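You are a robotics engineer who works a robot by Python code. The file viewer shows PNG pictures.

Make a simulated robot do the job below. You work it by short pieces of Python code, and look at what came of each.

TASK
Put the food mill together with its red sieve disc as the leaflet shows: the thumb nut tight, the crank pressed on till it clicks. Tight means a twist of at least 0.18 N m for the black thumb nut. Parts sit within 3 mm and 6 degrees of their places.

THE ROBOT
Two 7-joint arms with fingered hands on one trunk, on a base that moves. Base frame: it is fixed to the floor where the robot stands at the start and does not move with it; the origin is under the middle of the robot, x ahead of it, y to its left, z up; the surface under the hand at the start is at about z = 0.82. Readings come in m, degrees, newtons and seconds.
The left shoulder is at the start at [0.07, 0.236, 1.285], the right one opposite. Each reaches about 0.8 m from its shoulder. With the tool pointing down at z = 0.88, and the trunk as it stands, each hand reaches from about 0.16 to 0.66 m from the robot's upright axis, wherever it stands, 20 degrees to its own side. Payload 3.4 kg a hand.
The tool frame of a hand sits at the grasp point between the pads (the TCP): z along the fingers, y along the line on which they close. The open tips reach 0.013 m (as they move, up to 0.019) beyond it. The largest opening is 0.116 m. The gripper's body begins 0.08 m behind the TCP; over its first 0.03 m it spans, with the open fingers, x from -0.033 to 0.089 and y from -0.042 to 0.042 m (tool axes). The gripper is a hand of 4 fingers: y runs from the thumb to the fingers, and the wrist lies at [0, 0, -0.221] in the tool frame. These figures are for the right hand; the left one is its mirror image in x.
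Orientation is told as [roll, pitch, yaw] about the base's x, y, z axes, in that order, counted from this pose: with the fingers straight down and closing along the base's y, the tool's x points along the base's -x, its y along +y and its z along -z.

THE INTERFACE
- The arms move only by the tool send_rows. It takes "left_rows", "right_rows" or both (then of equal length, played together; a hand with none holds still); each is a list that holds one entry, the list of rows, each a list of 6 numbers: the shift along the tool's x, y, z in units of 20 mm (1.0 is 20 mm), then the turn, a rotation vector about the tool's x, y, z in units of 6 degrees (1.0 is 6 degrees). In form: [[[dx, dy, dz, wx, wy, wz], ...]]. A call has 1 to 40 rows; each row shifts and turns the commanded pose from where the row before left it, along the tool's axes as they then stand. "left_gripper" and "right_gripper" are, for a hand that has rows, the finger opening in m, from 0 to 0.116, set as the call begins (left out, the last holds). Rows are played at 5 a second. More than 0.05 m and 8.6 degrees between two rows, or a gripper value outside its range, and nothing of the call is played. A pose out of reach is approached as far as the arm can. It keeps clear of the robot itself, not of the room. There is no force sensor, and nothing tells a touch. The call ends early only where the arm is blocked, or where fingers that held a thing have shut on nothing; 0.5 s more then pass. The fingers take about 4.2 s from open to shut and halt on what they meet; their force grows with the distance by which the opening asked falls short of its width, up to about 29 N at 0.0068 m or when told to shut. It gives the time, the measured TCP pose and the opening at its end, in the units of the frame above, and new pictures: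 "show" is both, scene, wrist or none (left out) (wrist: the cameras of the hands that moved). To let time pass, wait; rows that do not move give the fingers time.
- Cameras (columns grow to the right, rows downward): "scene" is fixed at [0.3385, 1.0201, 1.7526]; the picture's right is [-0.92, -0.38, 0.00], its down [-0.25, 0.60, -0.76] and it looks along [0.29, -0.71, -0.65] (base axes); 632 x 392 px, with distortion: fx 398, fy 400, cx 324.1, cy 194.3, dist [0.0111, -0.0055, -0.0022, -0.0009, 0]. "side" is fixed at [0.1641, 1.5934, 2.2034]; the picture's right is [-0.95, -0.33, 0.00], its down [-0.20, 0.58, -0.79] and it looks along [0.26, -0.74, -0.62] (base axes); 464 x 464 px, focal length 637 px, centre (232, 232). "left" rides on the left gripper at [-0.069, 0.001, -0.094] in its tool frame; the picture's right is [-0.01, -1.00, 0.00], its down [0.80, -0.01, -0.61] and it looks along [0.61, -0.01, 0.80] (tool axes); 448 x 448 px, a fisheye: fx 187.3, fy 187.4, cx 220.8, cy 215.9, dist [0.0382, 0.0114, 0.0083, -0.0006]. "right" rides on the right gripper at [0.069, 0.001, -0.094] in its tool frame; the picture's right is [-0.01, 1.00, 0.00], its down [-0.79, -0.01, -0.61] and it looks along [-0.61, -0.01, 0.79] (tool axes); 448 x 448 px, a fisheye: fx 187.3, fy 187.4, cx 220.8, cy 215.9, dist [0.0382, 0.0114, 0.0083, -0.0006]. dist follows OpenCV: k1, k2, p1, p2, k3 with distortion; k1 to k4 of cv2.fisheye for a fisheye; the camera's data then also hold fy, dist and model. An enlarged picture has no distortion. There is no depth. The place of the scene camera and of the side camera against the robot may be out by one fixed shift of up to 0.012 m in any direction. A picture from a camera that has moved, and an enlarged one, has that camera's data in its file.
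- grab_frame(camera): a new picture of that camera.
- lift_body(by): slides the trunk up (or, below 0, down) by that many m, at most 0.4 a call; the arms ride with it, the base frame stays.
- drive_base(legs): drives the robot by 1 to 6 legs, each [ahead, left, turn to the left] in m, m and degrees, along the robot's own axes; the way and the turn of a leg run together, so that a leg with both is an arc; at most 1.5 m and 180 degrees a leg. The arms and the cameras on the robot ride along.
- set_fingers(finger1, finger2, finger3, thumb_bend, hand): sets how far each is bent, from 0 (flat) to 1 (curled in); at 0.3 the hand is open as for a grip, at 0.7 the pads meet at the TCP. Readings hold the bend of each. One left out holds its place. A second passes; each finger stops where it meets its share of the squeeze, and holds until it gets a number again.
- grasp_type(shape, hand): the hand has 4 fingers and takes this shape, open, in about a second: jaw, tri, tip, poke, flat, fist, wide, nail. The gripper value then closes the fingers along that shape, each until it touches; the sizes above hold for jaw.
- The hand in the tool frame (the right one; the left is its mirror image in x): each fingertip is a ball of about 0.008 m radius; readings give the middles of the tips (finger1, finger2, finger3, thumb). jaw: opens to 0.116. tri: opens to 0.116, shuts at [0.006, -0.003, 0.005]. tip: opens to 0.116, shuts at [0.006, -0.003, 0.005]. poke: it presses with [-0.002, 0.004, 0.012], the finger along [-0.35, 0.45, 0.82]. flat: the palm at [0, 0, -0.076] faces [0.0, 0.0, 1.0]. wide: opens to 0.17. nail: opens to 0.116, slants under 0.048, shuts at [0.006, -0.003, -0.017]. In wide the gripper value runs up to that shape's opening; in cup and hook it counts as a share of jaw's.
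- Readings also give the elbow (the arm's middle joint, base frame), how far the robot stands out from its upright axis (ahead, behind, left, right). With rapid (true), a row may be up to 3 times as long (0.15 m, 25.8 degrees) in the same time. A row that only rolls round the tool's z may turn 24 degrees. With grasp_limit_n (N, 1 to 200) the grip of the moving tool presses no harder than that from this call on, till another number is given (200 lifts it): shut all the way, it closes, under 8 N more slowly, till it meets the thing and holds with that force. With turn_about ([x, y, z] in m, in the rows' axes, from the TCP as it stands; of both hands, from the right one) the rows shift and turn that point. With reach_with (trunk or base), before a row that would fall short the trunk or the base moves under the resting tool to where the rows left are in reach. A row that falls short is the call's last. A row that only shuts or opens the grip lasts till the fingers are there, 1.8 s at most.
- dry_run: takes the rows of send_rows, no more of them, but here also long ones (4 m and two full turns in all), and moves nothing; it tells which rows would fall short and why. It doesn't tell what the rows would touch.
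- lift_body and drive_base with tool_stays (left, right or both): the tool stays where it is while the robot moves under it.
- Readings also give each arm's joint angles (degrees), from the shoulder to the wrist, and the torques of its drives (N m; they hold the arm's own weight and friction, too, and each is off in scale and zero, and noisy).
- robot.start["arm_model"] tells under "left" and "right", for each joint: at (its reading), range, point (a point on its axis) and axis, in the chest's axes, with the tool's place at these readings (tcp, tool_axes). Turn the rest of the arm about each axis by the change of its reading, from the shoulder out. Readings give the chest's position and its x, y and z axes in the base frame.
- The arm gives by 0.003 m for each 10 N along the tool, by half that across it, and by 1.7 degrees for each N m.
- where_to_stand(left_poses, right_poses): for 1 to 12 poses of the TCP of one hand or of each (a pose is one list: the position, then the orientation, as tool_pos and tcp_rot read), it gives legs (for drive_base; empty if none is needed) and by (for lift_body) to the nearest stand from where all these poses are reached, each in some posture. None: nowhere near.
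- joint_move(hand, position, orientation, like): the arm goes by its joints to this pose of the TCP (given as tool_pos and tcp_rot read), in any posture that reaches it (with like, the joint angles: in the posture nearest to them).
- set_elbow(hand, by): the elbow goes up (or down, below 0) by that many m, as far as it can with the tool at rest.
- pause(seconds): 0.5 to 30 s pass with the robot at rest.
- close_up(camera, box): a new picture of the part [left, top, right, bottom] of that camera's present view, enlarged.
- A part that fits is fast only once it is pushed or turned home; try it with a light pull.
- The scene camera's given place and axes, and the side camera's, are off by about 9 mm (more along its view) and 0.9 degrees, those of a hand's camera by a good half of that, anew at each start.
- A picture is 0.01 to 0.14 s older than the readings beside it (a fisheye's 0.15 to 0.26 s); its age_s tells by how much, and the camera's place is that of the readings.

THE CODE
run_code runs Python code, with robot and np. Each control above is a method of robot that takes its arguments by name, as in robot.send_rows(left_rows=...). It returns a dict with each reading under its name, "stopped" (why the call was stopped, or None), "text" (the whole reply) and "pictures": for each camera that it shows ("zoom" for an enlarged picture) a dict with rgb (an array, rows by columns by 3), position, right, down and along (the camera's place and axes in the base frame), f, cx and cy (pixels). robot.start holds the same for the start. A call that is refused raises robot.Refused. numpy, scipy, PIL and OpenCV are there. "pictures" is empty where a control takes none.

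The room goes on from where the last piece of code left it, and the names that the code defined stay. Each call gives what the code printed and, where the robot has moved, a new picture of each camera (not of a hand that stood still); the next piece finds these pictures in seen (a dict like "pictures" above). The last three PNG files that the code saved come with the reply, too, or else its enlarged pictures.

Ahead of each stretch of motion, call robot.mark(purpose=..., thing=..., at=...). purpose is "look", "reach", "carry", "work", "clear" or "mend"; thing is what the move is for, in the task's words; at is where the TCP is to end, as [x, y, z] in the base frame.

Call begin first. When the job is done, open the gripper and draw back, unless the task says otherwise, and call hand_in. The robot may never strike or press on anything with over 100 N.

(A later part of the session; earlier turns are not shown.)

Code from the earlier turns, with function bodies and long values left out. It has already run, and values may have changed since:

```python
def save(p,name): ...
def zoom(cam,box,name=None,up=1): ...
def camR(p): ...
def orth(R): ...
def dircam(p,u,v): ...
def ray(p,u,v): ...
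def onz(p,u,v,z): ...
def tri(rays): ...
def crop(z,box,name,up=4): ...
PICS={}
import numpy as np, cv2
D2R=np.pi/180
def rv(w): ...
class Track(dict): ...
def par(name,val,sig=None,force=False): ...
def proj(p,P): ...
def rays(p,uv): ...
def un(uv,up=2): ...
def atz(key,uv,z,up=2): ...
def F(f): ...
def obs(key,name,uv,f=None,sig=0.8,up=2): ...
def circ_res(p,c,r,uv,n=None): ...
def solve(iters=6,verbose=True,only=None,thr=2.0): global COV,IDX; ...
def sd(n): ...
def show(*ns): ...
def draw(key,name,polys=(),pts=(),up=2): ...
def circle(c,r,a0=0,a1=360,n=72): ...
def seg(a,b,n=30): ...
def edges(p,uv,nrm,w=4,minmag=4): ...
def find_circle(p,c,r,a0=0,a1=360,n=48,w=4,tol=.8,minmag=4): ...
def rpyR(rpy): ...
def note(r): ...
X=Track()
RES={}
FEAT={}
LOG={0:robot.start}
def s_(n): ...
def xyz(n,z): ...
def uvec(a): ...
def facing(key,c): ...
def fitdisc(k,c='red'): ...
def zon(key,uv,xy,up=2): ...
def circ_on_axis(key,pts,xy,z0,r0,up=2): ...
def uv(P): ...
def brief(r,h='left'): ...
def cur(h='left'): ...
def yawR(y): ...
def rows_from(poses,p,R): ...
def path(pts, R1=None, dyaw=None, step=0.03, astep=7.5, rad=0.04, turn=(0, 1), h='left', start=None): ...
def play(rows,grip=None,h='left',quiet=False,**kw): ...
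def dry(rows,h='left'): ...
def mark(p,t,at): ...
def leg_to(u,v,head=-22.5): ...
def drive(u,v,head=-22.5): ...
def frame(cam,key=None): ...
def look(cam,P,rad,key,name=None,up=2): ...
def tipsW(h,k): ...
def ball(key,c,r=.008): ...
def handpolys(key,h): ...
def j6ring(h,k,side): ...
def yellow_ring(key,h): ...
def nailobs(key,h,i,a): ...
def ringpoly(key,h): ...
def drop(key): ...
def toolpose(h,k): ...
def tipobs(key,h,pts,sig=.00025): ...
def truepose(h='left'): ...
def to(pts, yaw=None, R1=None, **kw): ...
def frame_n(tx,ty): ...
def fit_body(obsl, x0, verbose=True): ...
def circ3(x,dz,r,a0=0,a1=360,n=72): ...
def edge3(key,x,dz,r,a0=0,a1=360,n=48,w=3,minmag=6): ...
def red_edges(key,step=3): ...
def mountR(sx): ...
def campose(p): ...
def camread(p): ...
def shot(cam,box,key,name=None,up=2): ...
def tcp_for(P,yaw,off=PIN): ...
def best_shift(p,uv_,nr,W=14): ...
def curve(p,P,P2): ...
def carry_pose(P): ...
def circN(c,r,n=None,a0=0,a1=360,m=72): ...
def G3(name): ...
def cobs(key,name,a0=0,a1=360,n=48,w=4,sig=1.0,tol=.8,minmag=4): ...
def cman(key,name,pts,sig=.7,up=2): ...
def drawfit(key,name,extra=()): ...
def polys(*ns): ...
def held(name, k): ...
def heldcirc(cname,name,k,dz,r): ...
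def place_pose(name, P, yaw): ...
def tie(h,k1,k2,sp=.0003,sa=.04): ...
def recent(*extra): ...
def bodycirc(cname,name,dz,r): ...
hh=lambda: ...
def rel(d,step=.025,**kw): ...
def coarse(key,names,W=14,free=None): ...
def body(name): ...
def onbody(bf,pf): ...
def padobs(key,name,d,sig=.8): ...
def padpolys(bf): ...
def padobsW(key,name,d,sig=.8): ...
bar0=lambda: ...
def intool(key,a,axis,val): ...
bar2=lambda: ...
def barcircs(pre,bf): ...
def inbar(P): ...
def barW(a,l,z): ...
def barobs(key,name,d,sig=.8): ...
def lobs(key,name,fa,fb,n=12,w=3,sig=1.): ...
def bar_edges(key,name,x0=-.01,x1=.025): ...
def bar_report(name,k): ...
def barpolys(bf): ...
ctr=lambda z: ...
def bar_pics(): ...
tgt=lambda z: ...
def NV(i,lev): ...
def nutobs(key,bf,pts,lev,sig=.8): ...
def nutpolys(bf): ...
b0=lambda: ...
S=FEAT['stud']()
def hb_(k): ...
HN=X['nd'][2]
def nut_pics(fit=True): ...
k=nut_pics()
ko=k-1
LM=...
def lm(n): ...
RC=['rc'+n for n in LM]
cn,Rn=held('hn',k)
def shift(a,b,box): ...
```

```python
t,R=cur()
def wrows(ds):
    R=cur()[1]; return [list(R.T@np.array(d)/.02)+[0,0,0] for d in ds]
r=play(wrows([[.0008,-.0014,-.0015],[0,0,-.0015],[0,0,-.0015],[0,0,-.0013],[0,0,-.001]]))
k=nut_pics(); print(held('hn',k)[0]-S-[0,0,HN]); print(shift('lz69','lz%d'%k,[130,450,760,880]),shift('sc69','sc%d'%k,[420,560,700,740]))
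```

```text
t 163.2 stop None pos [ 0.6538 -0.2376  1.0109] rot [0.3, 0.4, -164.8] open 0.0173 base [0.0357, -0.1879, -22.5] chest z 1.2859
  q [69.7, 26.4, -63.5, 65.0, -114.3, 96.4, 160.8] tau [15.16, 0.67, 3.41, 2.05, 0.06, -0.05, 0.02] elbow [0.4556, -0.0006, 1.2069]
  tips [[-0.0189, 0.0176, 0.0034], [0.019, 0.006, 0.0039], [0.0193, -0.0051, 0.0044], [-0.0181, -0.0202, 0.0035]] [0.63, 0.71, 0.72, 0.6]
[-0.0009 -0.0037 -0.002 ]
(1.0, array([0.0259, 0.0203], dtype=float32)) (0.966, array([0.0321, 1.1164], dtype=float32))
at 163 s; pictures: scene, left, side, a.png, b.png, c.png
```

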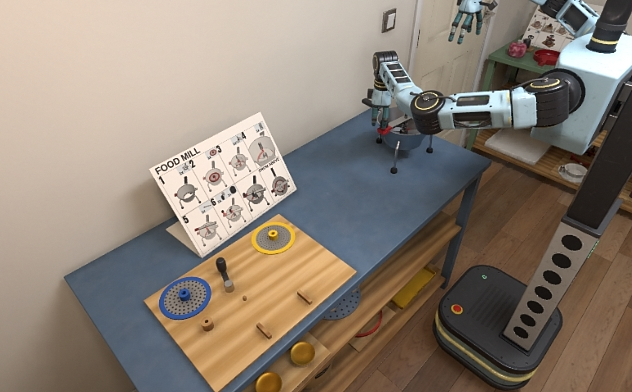

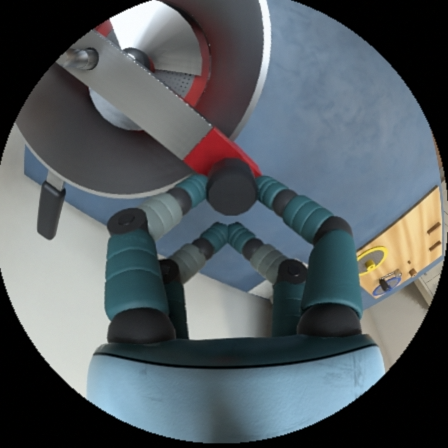

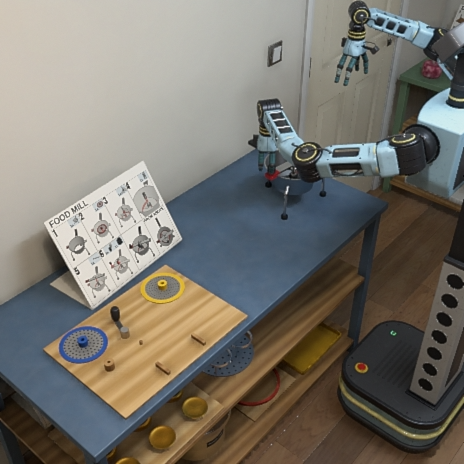

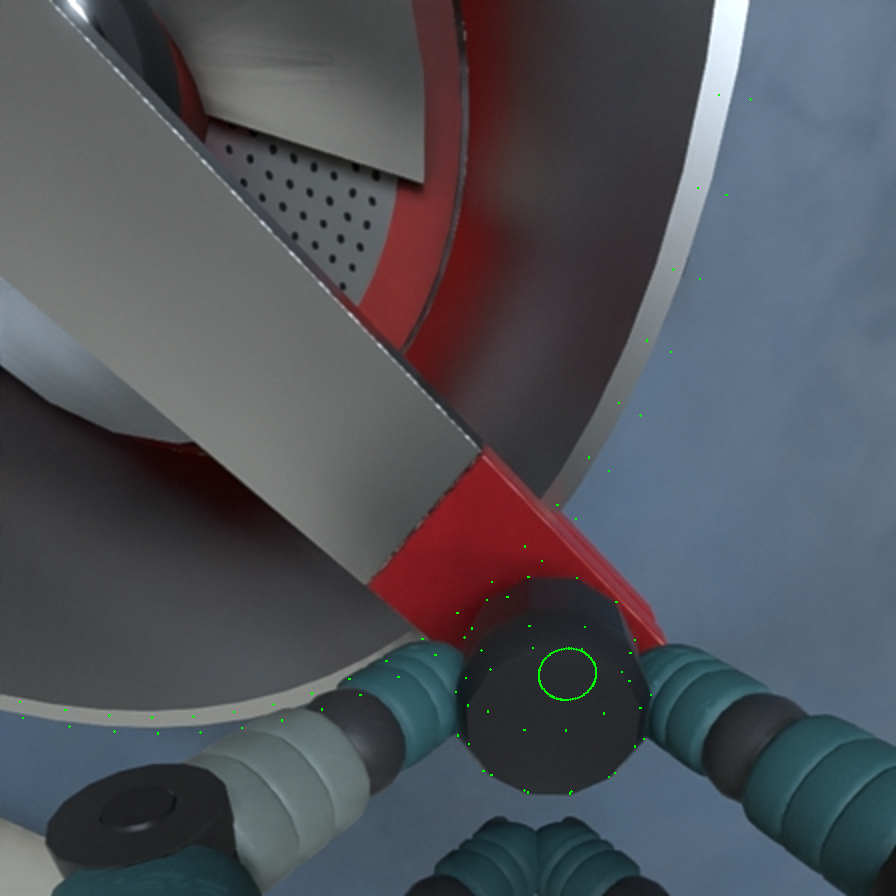

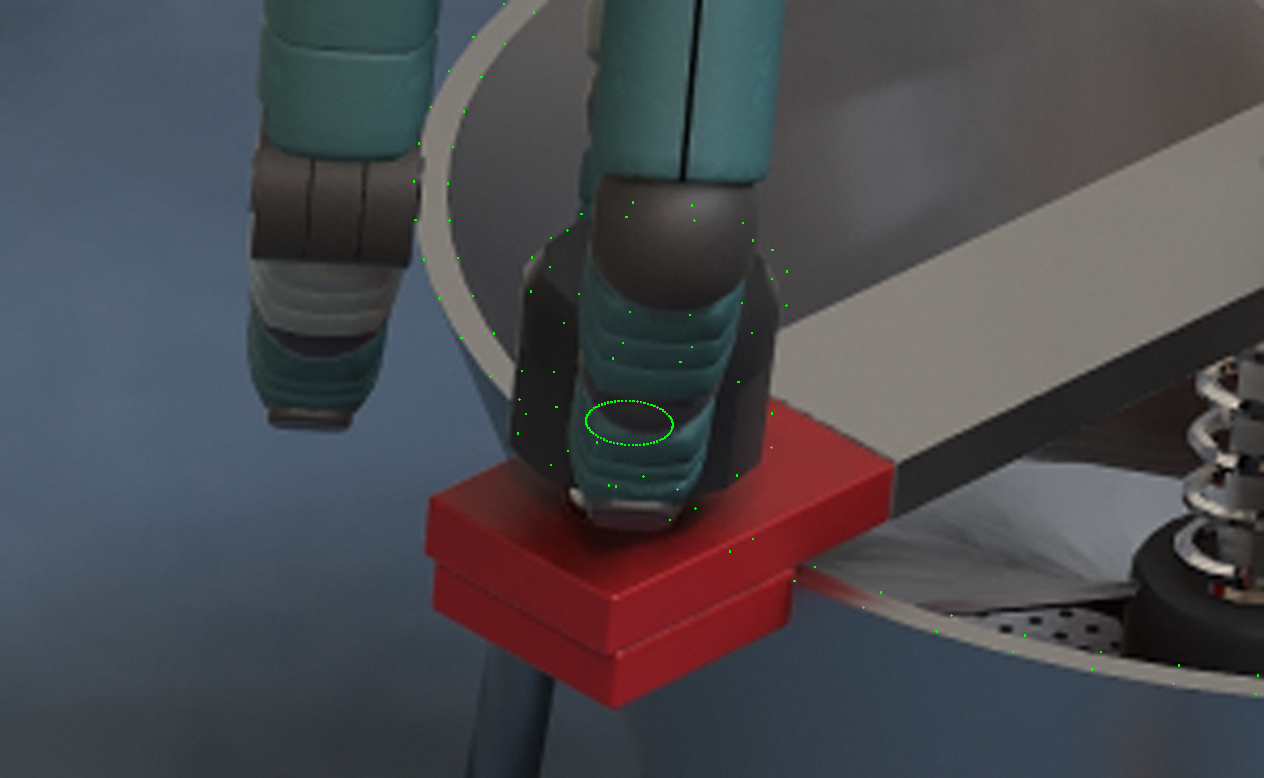

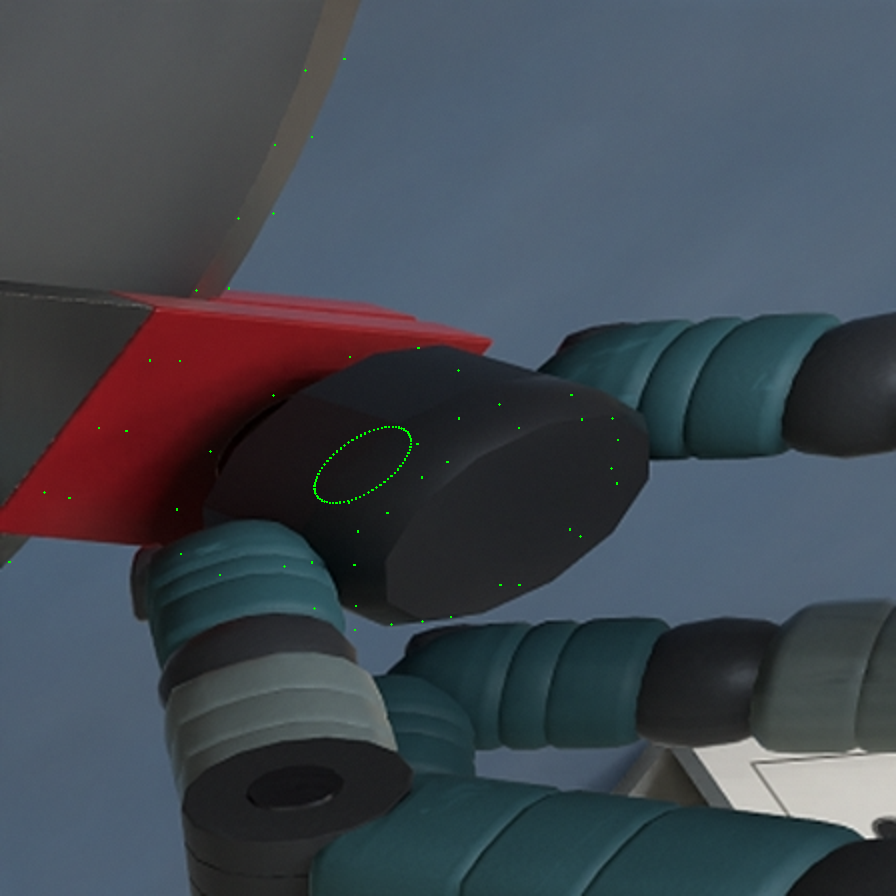

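```python
def lmobs(k,d):
    for kk,dd in d.items():
        for n,p in dd.items(): obs(kk+str(k),'rc'+n,p,lm(n),.8)
def rims(k): return [cobs('r%d'%k,n,w=2) for n in('rimo','rimi')],[cobs('lw%d'%k,n,w=2) for n in('rimo','rimi')],[cobs('l%d'%k,n,w=2,n=96) for n in('rimo','rimi')]
lmobs(k,{'l':{'A':(484,452),'B':(367,585)},'rz':{'A':(155,309),'C':(492,342)}})
solve(4,True,only=recent()); print(rims(k)); solve(3,True,only=recent())
print(nutobs('sc%d'%k,hb_(k),[(510,443),(761,462),(727,488)],1,1.),nutobs('rz%d'%k,hb_(k),[(443,345),(377,355),(230,452),(202,511)],1,1.))
solve(3,True,only=recent())
cn,Rn=held('hn',k); print(cn-Rn[:,2]*HN-S,Rn[:,2])
```

```text
chi2 1030.7 n 5611 big: [(('rz68', 'c_stud'), 2.0), (('sc69', 'nv1_8'), 2.2), (('sc69', 'nv1_0'), 2.4), (('sc69', 'nv1_11'), 2.1), (('rz69', 'nv1_0'), 2.6), (('rz69', 'nv1_2'), 2.4), (('rz69', 'nv1_3'), 2.9)]
([37, 35], [13, 19], [20, 21])
chi2 1043.4 n 5756 big: [(('rz68', 'c_stud'), 2.0), (('sc69', 'nv1_8'), 2.2), (('sc69', 'nv1_0'), 2.4), (('sc69', 'nv1_11'), 2.1), (('rz69', 'nv1_0'), 2.6), (('rz69', 'nv1_2'), 2.4), (('rz69', 'nv1_3'), 2.9)]
[(7, np.float64(1.0)), (0, np.float64(0.7)), (11, np.float64(0.7))] [(11, np.float64(0.4)), (0, np.float64(0.6)), (2, np.float64(0.3)), (3, np.float64(0.7))]
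chi2 1074.3 n 5770 big: [(('rz68', 'c_stud'), 2.0), (('sc69', 'nv1_8'), 2.2), (('sc69', 'nv1_0'), 2.4), (('sc69', 'nv1_11'), 2.1), (('rz69', 'nv1_0'), 2.6), (('rz69', 'nv1_2'), 2.4), (('rz69', 'nv1_3'), 2.9)]
[-0.0003 -0.0006 -0.0019] [ 0.0023 -0.0044  1.    ]
at 163 s; pictures: none, as the robot has not moved
```

```python
r=play(wrows([[.0002,.0003,-.001],[0,0,-.001],[0,0,-.0005]]))
k=nut_pics(); print(shift('lz69','lz%d'%k,[130,450,760,880]),shift('sc69','sc%d'%k,[420,600,700,740]),shift('sc%d'%(k-1),'sc%d'%k,[235,0,410,300]))
```

```text
t 164.0 stop None pos [ 0.6547 -0.2362  1.007 ] rot [0.3, 0.4, -164.8] open 0.0172 base [0.0357, -0.1879, -22.5] chest z 1.2859
  q [69.5, 26.4, -63.6, 64.7, -114.4, 96.1, 160.5] tau [15.76, 0.4, 3.72, 2.3, 0.06, -0.3, 0.06] elbow [0.4556, -0.0006, 1.2069]
  tips [[-0.0189, 0.0176, 0.0034], [0.019, 0.006, 0.0039], [0.0193, -0.0051, 0.0044], [-0.0181, -0.0202, 0.0035]] [0.63, 0.71, 0.72, 0.6]
(0.999, array([ 3.625 , -0.1474], dtype=float32)) (0.996, array([-0.0995,  0.094 ], dtype=float32)) (0.969, array([-10.7475,  23.2248], dtype=float32))
at 164 s; pictures: scene, side, a.png, b.png, c.png
```

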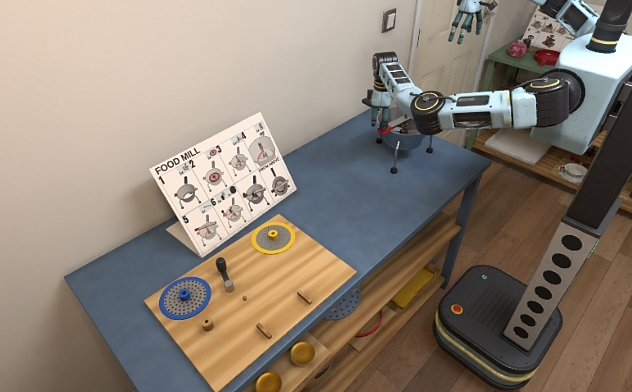

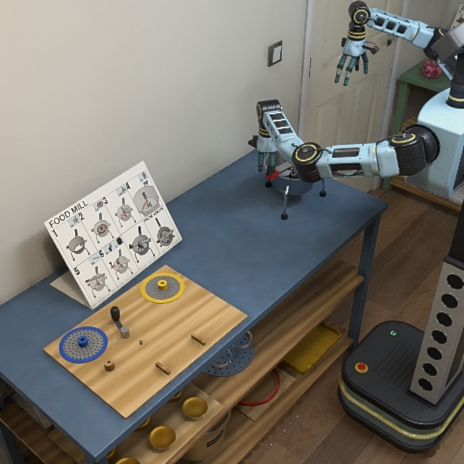

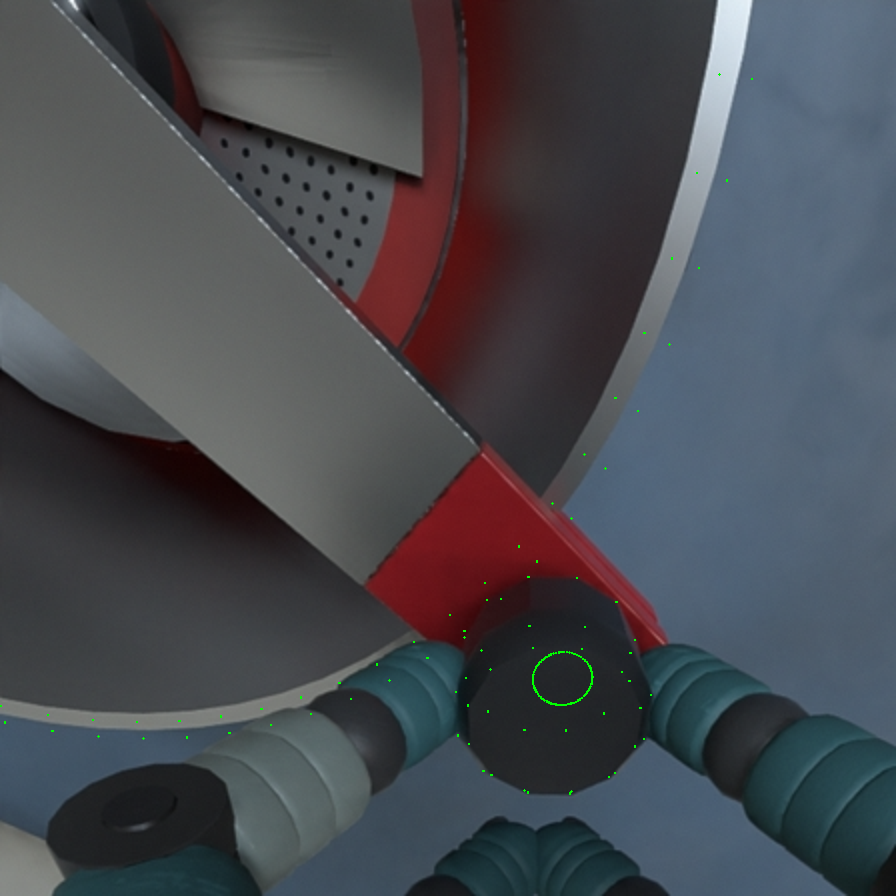

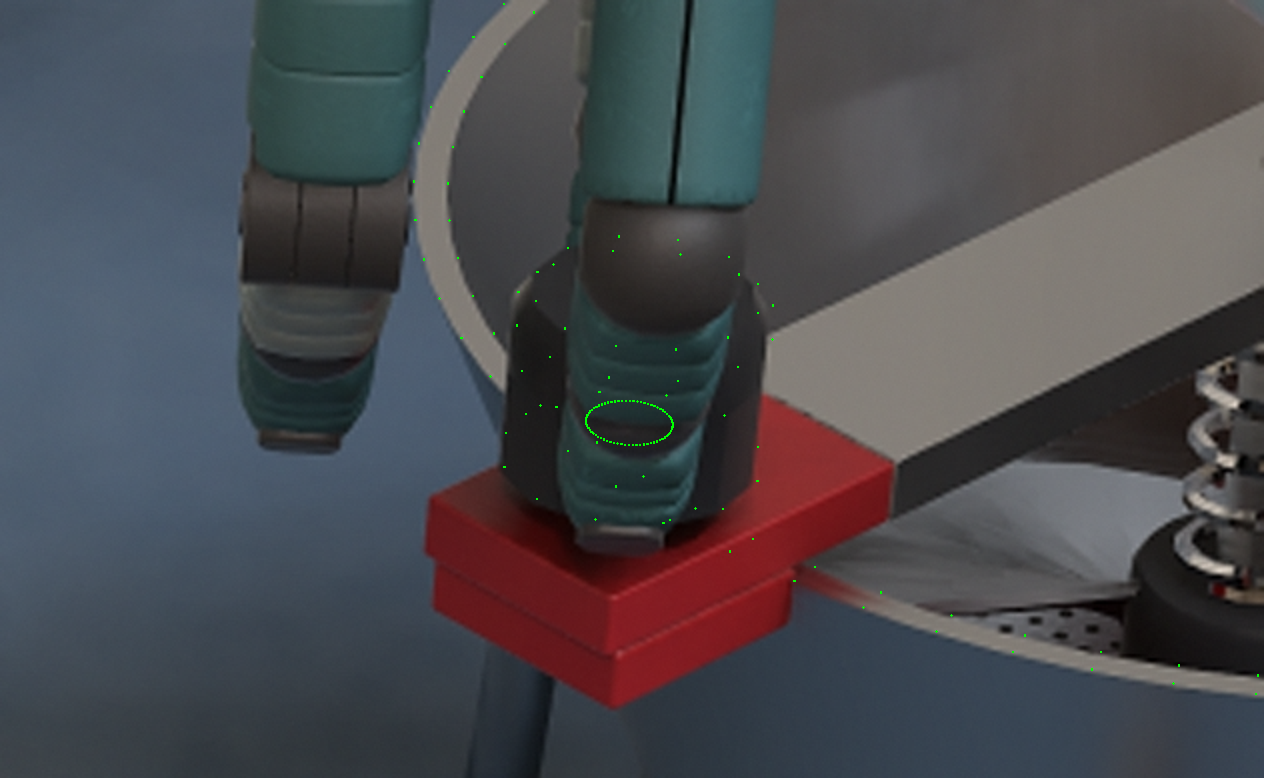

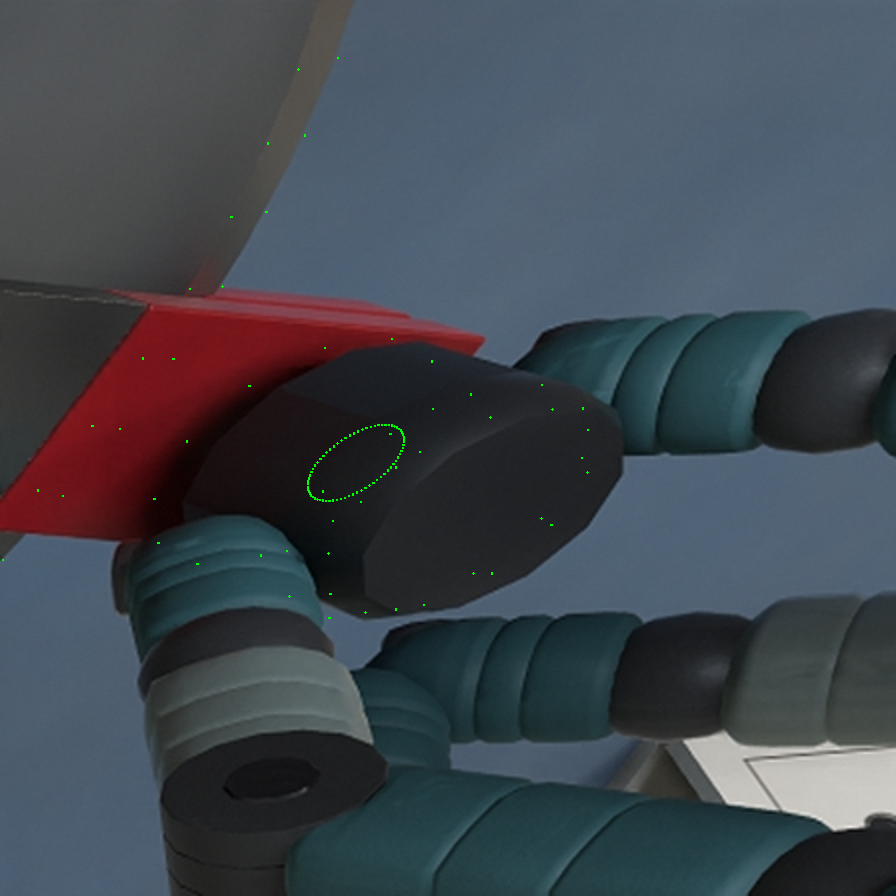

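```python
lmobs(k,{'l':{'A':(483,448),'B':(363,584)},'rz':{'A':(149,307),'C':(486,340)}})
solve(4,False,only=recent()); print(rims(k)); solve(3,False,only=recent())
print(nutobs('sc%d'%k,hb_(k),[(499,467),(751,485),(716,513)],1,1.),nutobs('rz%d'%k,hb_(k),[(418,341),(353,351),(210,447),(183,506)],1,1.))
solve(3,False,only=recent())
cn,Rn=held('hn',k); print(cn-Rn[:,2]*HN-S,Rn[:,2])
AM=robot.start['arm_model']['left']; print(AM)
```

```text
([37, 37], [12, 14], [19, 22])
[(7, np.float64(0.9)), (0, np.float64(1.0)), (11, np.float64(0.9))] [(11, np.float64(0.5)), (0, np.float64(0.6)), (2, np.float64(0.3)), (3, np.float64(0.9))]
[ 0.0006 -0.0001 -0.0047] [ 0.002  -0.0034  1.    ]
{'at': [44.39, 116.36, -40.09, 113.03, -70.16, 89.31, -85.02], 'range': [[-66.0, 170.0], [-23.0, 147.0], [-147.0, 147.0], [2.0, 144.0], [-164.0, 164.0], [-115.0, 115.0], [-172.0, 172.0]], 'point': [[0.0673, 0.1681, 0.0004], [0.0673, 0.235, 0.0004], [0.0417, 0.3085, 0.0265], [0.0094, 0.4881, 0.0908], [0.1085, 0.5065, 0.0997], [0.3141, 0.4885, 0.0979], [0.3143, 0.4885, 0.0429]], 'axis': [[0.0, -1.0, -0.0009], [0.7131, -0.0006, 0.7011], [0.3113, -0.8957, -0.3174], [0.0213, 0.3405, -0.94], [-0.9961, 0.0874, 0.0091], [0.0874, 0.9962, 0.0017], [-0.0031, -0.0014, 1.0]], 'slides': [False, False, False, False, False, False, False], 'tcp': [0.3148, 0.4888, -0.1236], 'tool_axes': [[-1.0, 0.0006, -0.0031], [0.0006, 1.0, 0.0014], [0.0031, 0.0014, -1.0]]}
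at 164 s; pictures: none, as the robot has not moved
```

```python
def fk(r):
    q=np.array(r['left_joint angles']); C0=np.array(r['chest axes']).T; p0=np.array(r['chest position'])
    Rr=np.eye(3); tt=np.zeros(3); Ps=[];As=[];Rs=[]
    for i in range(7):
        p=np.array(AM['point'][i]); a=np.array(AM['axis'][i]); a=a/np.linalg.norm(a)
        Ps.append(p0+C0@(Rr@p+tt)); As.append(C0@Rr@a)
        E=rv(a*(q[i]-AM['at'][i])*D2R); tt=tt+Rr@(p-E@p); Rr=Rr@E; Rs.append(C0@Rr)
    return np.array(Ps),np.array(As),Rs,p0+C0@(Rr@np.array(AM['tcp'])+tt),C0@Rr@np.array(AM['tool_axes']).T
def greg(r):
    Ps,As,Rs,_,_=fk(r); Y=np.zeros((7,35)); g=np.array([0,0,9.81])
    for i in range(7):
        for j in range(i,7):
            Y[i,4*j]=As[i]@np.cross(Ps[j]-Ps[i],g)
            for a in range(3): Y[i,4*j+1+a]=As[i]@np.cross(Rs[j][:,a],g)
        Y[i,28+i]=1
    return Y
busy={7,8,13,23,38,39,40,43,44,45,46,47,48,49,50,59,71}
free=[i for i in LOG if i not in busy and 'left_joint angles' in LOG[i]]
Ys=np.array([greg(LOG[i]) for i in free]); Ts=np.array([LOG[i]['left_joint torques'] for i in free]); sg=np.array([.5,.5,.2,.2,.05,.05,.04])
for it in range(3):
    A=(Ys/sg[None,:,None]).reshape(-1,35); b=(Ts/sg).ravel(); th=np.linalg.solve(A.T@A+np.eye(35)*.05,A.T@b); res=Ts-Ys@th; sg=res.std(0)*1.05
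print(sg, fk(LOG[k])[3], LOG[k]['left_tool_pos'])
def wrench(r,off=(-.0185,-.0012,.005),ms=.08):
    Ps,As,Rs,t,R=fk(r); P=t+R@np.array(off); J=np.c_[np.cross(As,P-Ps),As]; d=np.array(r['left_joint torques'])-greg(r)@th
    A=np.r_[J/sg[:,None],np.diag([0,0,0,1/ms,1/ms,0])]; b=np.r_[d/sg,np.zeros(6)]; Cv=np.linalg.inv(A.T@A)
    return np.round(Cv@A.T@b,3),np.round(np.sqrt(np.diag(Cv)),3)
for i in (59,61,68,69,70,71): print(i,*wrench(LOG[i]))
```

```text
[0.4364 0.4454 0.1489 0.2606 0.0435 0.0457 0.0341] [ 0.6528 -0.237   1.0098] [0.6547, -0.2362, 1.007]
59 [-1.011 -0.31  -4.033  0.022 -0.014  0.007] [0.364 0.38  0.511 0.076 0.073 0.035]
61 [-0.283  0.145 -0.114  0.012  0.022 -0.024] [0.367 0.386 0.49  0.076 0.073 0.034]
68 [-0.265 -0.332 -0.142  0.056 -0.028  0.019] [0.38  0.368 0.474 0.074 0.076 0.034]
69 [-0.178  0.11  -0.202  0.018  0.005 -0.028] [0.376 0.366 0.469 0.074 0.076 0.034]
70 [ 0.032 -0.21  -0.684 -0.016 -0.01   0.024] [0.375 0.366 0.471 0.074 0.076 0.034]
71 [ 0.645 -1.148 -0.081 -0.01  -0.018  0.043] [0.375 0.365 0.472 0.074 0.076 0.034]
at 164 s; pictures: none, as the robot has not moved
```

```python
r=play(wrows([[-.0002,.0003,-.0008],[0,0,-.0007]]))
print(wrench(r)[0])
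k=nut_pics(); print(shift('lz69','lz%d'%k,[130,450,760,880]),shift('sc69','sc%d'%k,[420,600,700,740]),shift('sc%d'%(k-1),'sc%d'%k,[225,0,400,300]))
```

```text
t 164.5 stop None pos [ 0.6546 -0.2362  1.0069] rot [0.3, 0.4, -164.8] open 0.0172 base [0.0357, -0.1879, -22.5] chest z 1.2859
  q [69.5, 26.4, -63.6, 64.7, -114.4, 96.0, 160.5] tau [14.78, 0.09, 3.27, 1.46, 0.2, -0.18, -0.05] elbow [0.4556, -0.0006, 1.2069]
  tips [[-0.0189, 0.0176, 0.0034], [0.019, 0.006, 0.0039], [0.0193, -0.0051, 0.0044], [-0.0181, -0.0202, 0.0035]] [0.63, 0.71, 0.72, 0.6]
[ 0.12  -0.824 -1.737 -0.053  0.049 -0.05 ]
(0.998, array([ 8.2308, -0.3952], dtype=float32)) (0.996, array([-0.0648,  0.1394], dtype=float32)) (0.99, array([0.6262, 1.7238], dtype=float32))
at 165 s; pictures: scene, side, a.png, b.png, c.png
```

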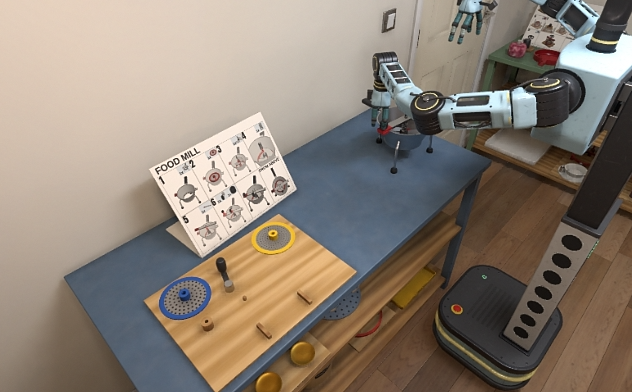

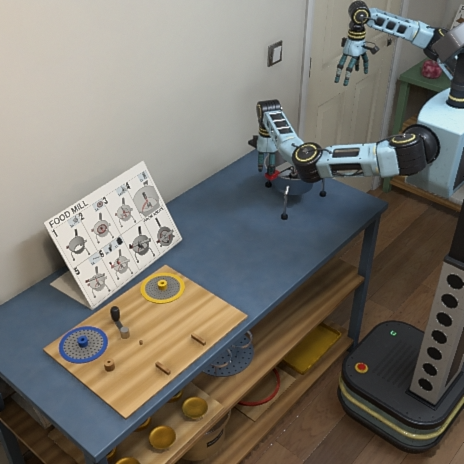

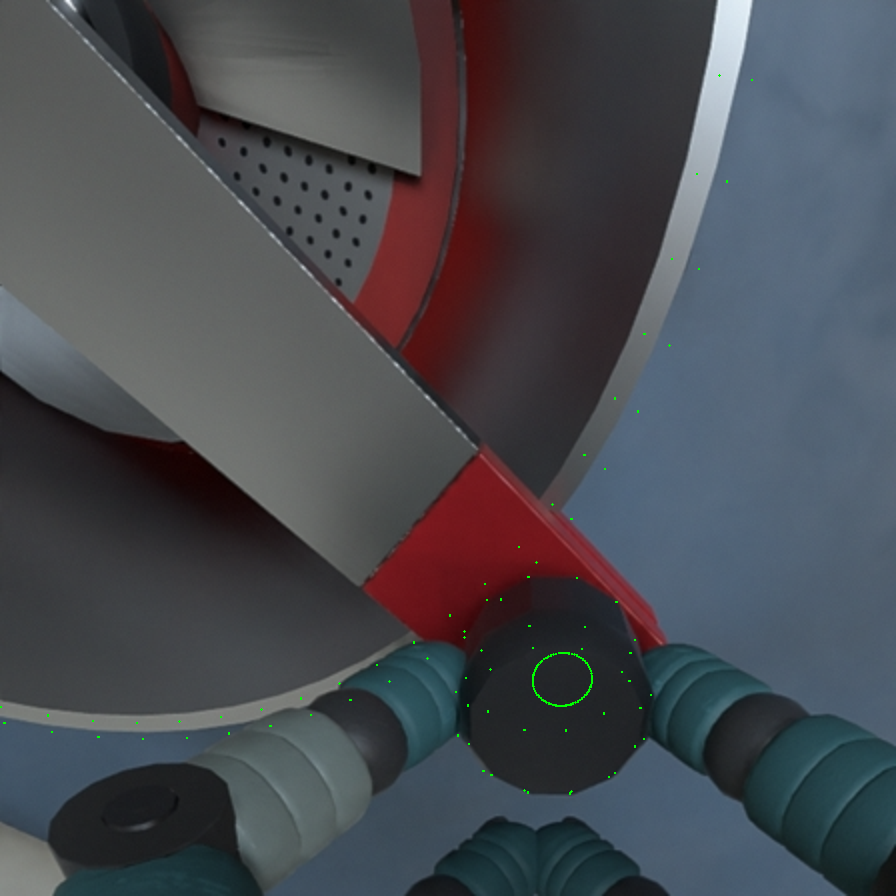

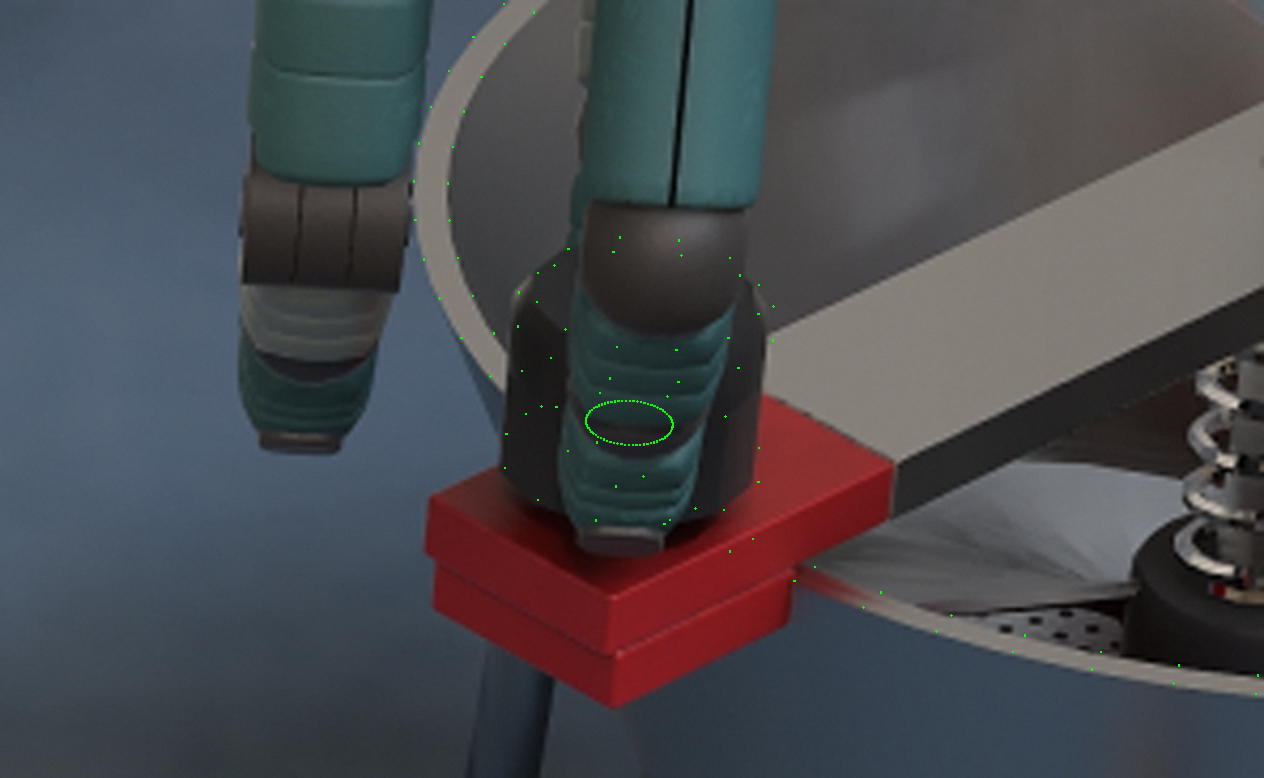

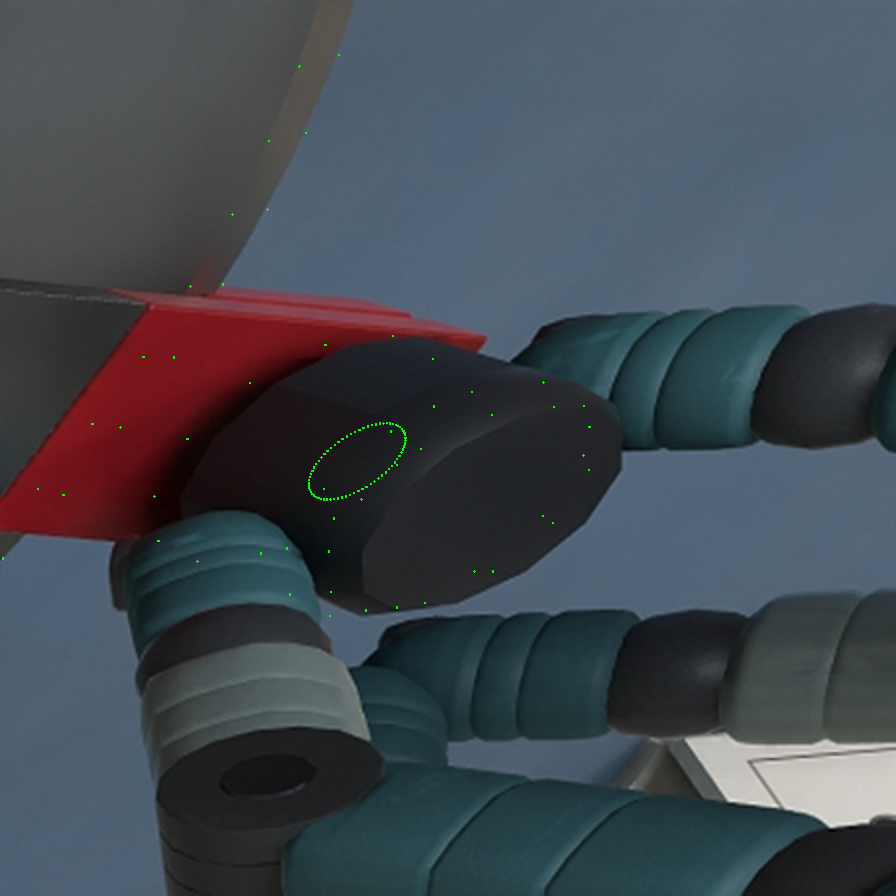

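```python
NA=[-.0185,-.0015,-.0065]
def screw(deg,pitch=.002,step=8.4,extra=(0,0,0)):
    n=int(np.ceil(abs(deg)/step)); R=truepose()[1]; dn=R.T@[0,0,-1.]; a=deg/n; rows=[]
    for i in range(n):
        e=(R@rv(dn*a*D2R*i)).T@np.array(extra)*(1/3 if i<3 else 0)
        rows.append(list((dn*pitch*a/360+e)/.02)+list(dn*a/6))
    return rows
t,R=truepose()
mark('work','thumb nut',tcp_for([S[0],S[1],1.000],-135))
r=play(screw(120),turn_about=NA)
print(wrench(r)[0])
k=nut_pics(); print(shift('lz69','lz%d'%k,[130,450,760,880]),shift('sc69','sc%d'%k,[420,600,700,740]))
```

```text
t 168.0 stop None pos [ 0.6295 -0.2573  1.0075] rot [0.1, 0.0, 75.3] open 0.0166 base [0.0357, -0.1879, -22.5] chest z 1.2849
  q [74.0, 26.8, -73.5, 68.3, -106.7, 92.8, 47.1] tau [15.6, 1.55, 3.34, 0.26, -0.38, 0.03, -0.11] elbow [0.4576, -0.0019, 1.2193]
  tips [[-0.0189, 0.0176, 0.0034], [0.019, 0.006, 0.0039], [0.0193, -0.0051, 0.0044], [-0.0188, -0.0213, 0.0035]] [0.63, 0.71, 0.72, 0.61]
[ 1.756  1.148 -1.377 -0.037  0.03  -0.072]
(0.273, array([ 2.3544, -1.4451], dtype=float32)) (0.959, array([0.0925, 0.5331], dtype=float32))
at 168 s; pictures: scene, left, side, a.png, b.png, c.png
```

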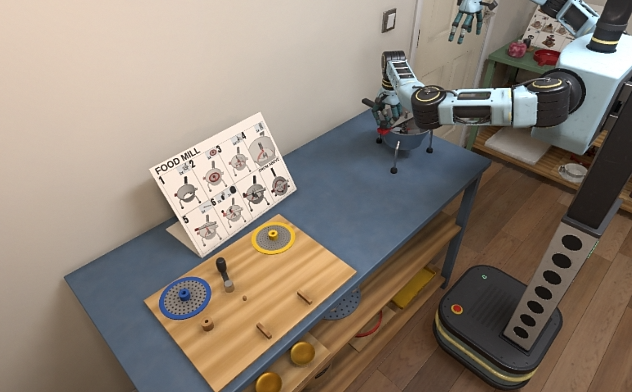

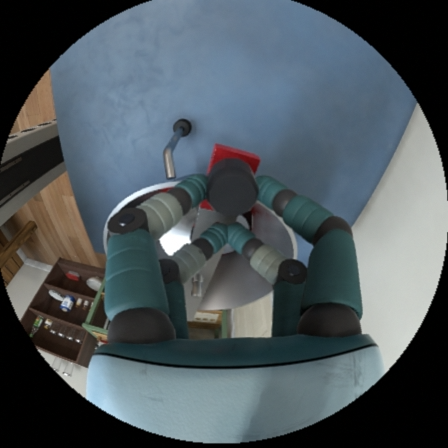

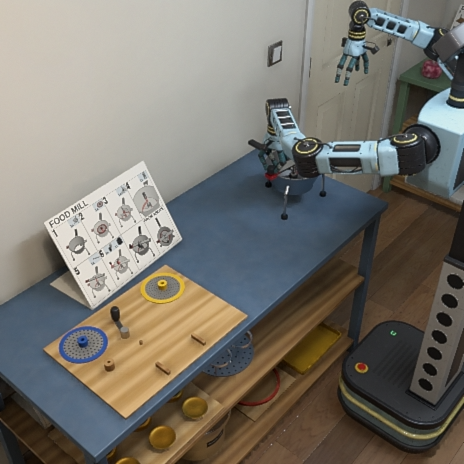

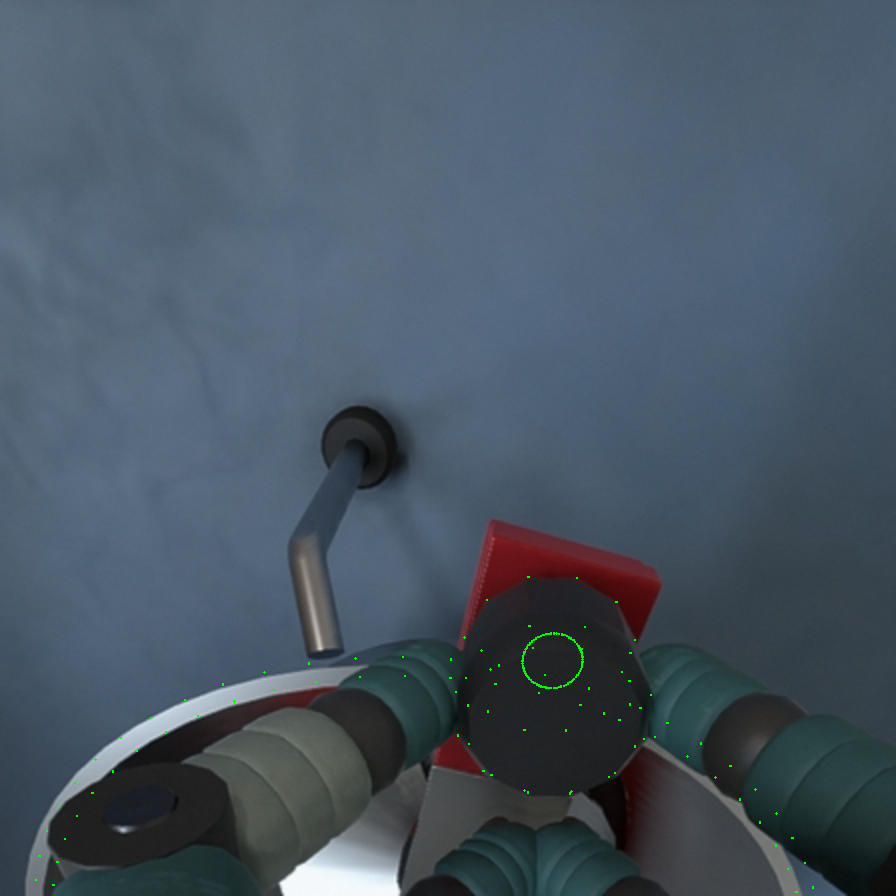

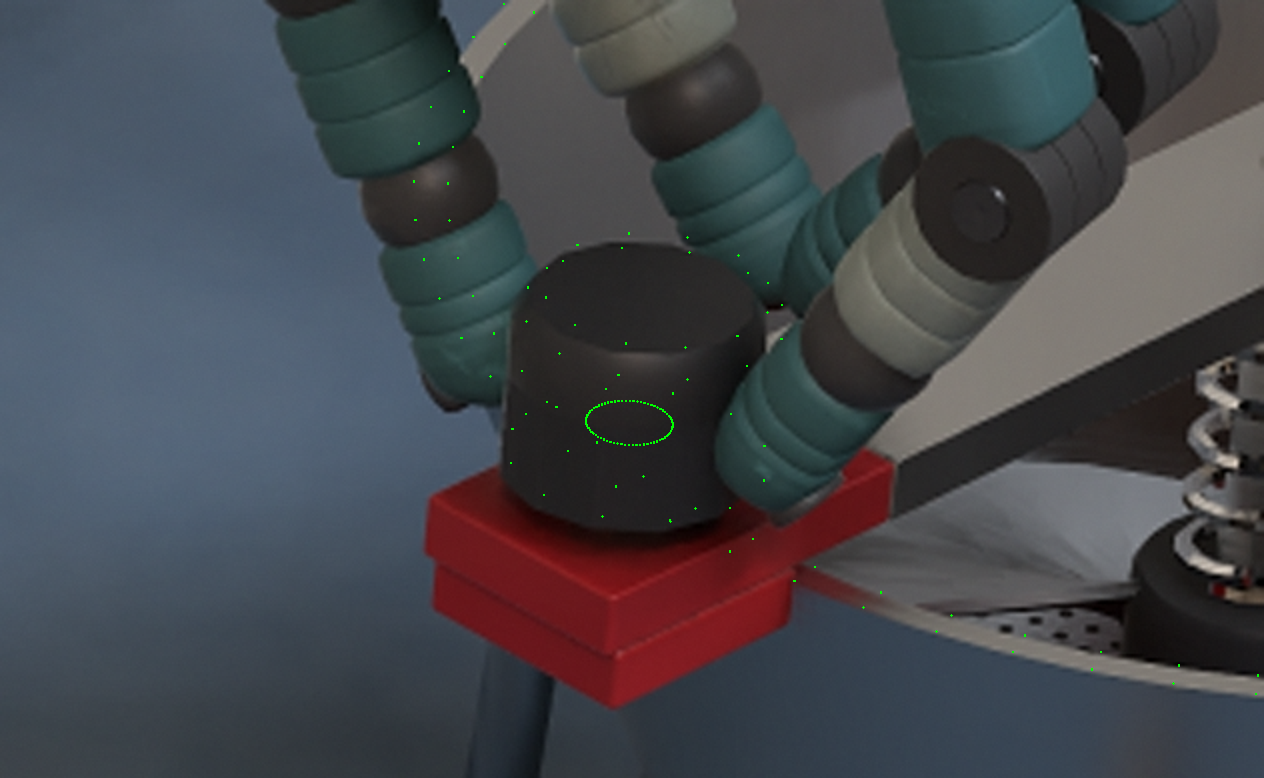

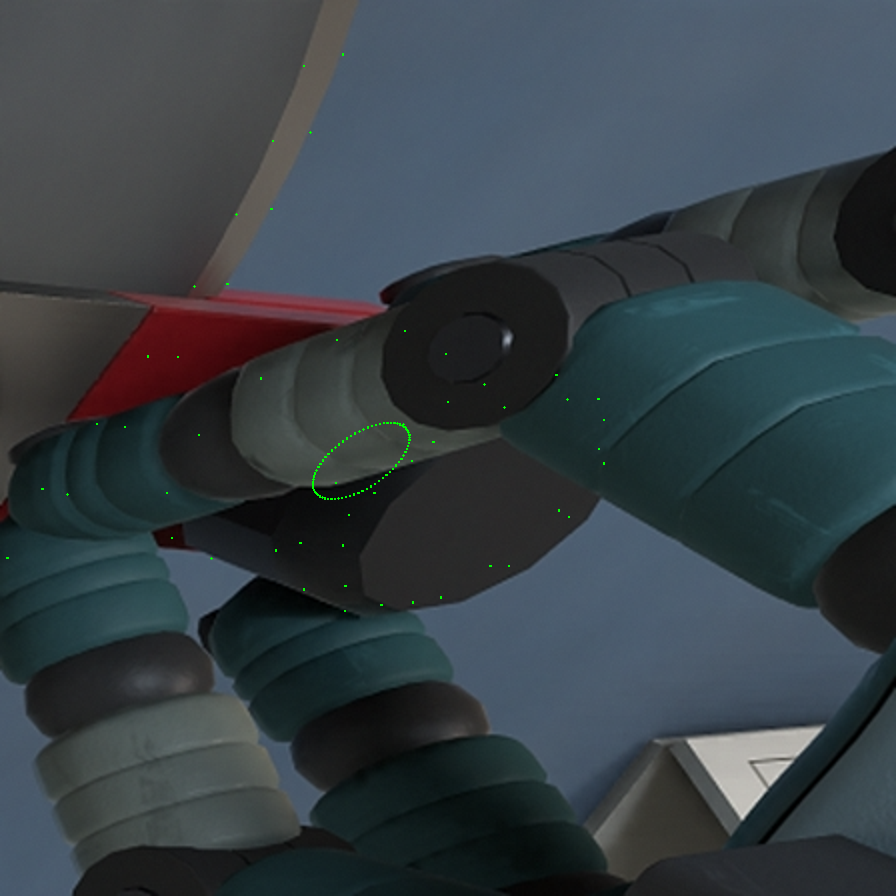

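```python
from PIL import Image
def crop2(keys,box,name,up=4,gain=1.):
    ims=[]
    for kk in keys:
        x0,y0,x1,y1=[v//2 for v in box]; a=PICS[kk]['rgb'][y0:y1,x0:x1].astype(float); a=np.clip(255*(a/255)**(1/gain),0,255).astype(np.uint8)
        ims.append(cv2.resize(a,None,fx=up,fy=up,interpolation=cv2.INTER_CUBIC))
    Image.fromarray(np.hstack(ims)).save(name)
crop2(['sc72','sc73'],[460,220,800,600],'a.png',4,1.7)
def zcyl(key,p,r=.0151):
    o,d=rays(PICS[key],un(p)); d=d[0]; a=d[:2]@d[:2]; b=d[:2]@(o-S)[:2]; c_=(o-S)[:2]@(o-S)[:2]-r*r; s=(-b-np.sqrt(max(b*b-a*c_,0)))/a; P=o+s*d
    return round(P[2],4),round(np.degrees(np.arctan2(*(P-S)[[1,0]])),1)
for p in [(535,505),(594,527),(660,531),(718,519)]: print(zcyl('sc73',p))
print(zcyl('sc72',(716,513)))
```

```text
(np.float64(0.9925), np.float64(62.1))
(np.float64(0.9922), np.float64(91.8))
(np.float64(0.9921), np.float64(120.8))
(np.float64(0.9918), np.float64(150.3))
(np.float64(0.9927), np.float64(148.7))
at 168 s; pictures: a.png
```

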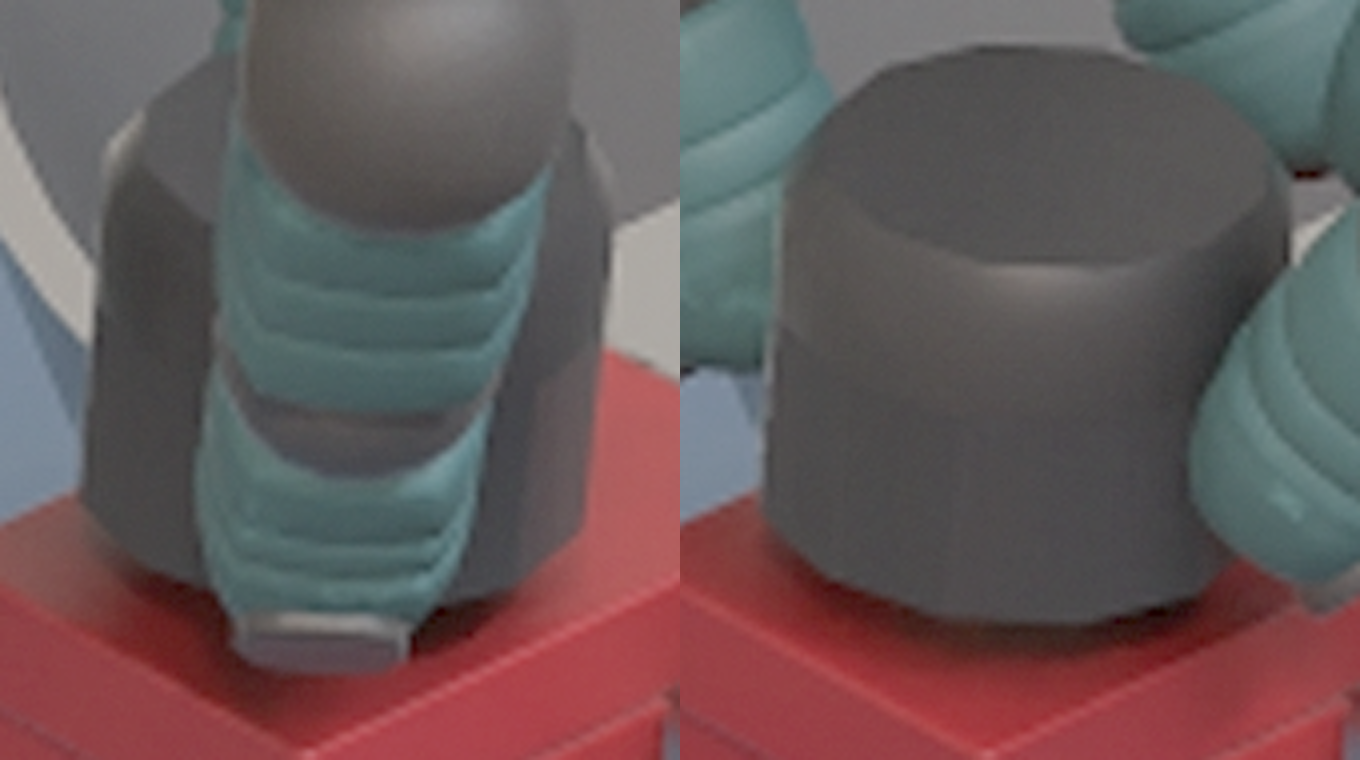

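```python
rows=screw(204,.0022,extra=(-.0003,-.0002,0))
print(robot.dry_run(left_rows=[rows],turn_about=NA)['text'])
r=play(rows,turn_about=NA)
print(wrench(r)[0])
k=nut_pics(); print(shift('sc69','sc%d'%k,[420,600,700,740]))
```

```text
every row is in reach
left fingertips at the last pose, as now bent (base frame): [[0.651, -0.253, 1.002], [0.664, -0.215, 1.002], [0.656, -0.209, 1.002], [0.62, -0.228, 1.002]]
t 173.5 stop None pos [ 0.6486 -0.2259  1.0064] rot [0.1, -0.5, -128.5] open 0.0166 base [0.0358, -0.1879, -22.5] chest z 1.2858
  q [79.4, 32.1, -82.7, 68.3, -98.7, 87.8, -160.1] tau [15.53, -0.74, 3.71, 0.48, 0.33, 0.11, -0.11] elbow [0.4644, 0.0232, 1.244]
  tips [[-0.0189, 0.0176, 0.0034], [0.019, 0.006, 0.0039], [0.0193, -0.0051, 0.0044], [-0.0174, -0.0209, 0.0035]] [0.63, 0.71, 0.72, 0.61]
[-1.33  -0.332 -0.155  0.018 -0.003 -0.087]
(0.891, array([0.1129, 1.9789], dtype=float32))
at 174 s; pictures: scene, left, side, a.png, b.png, c.png
```

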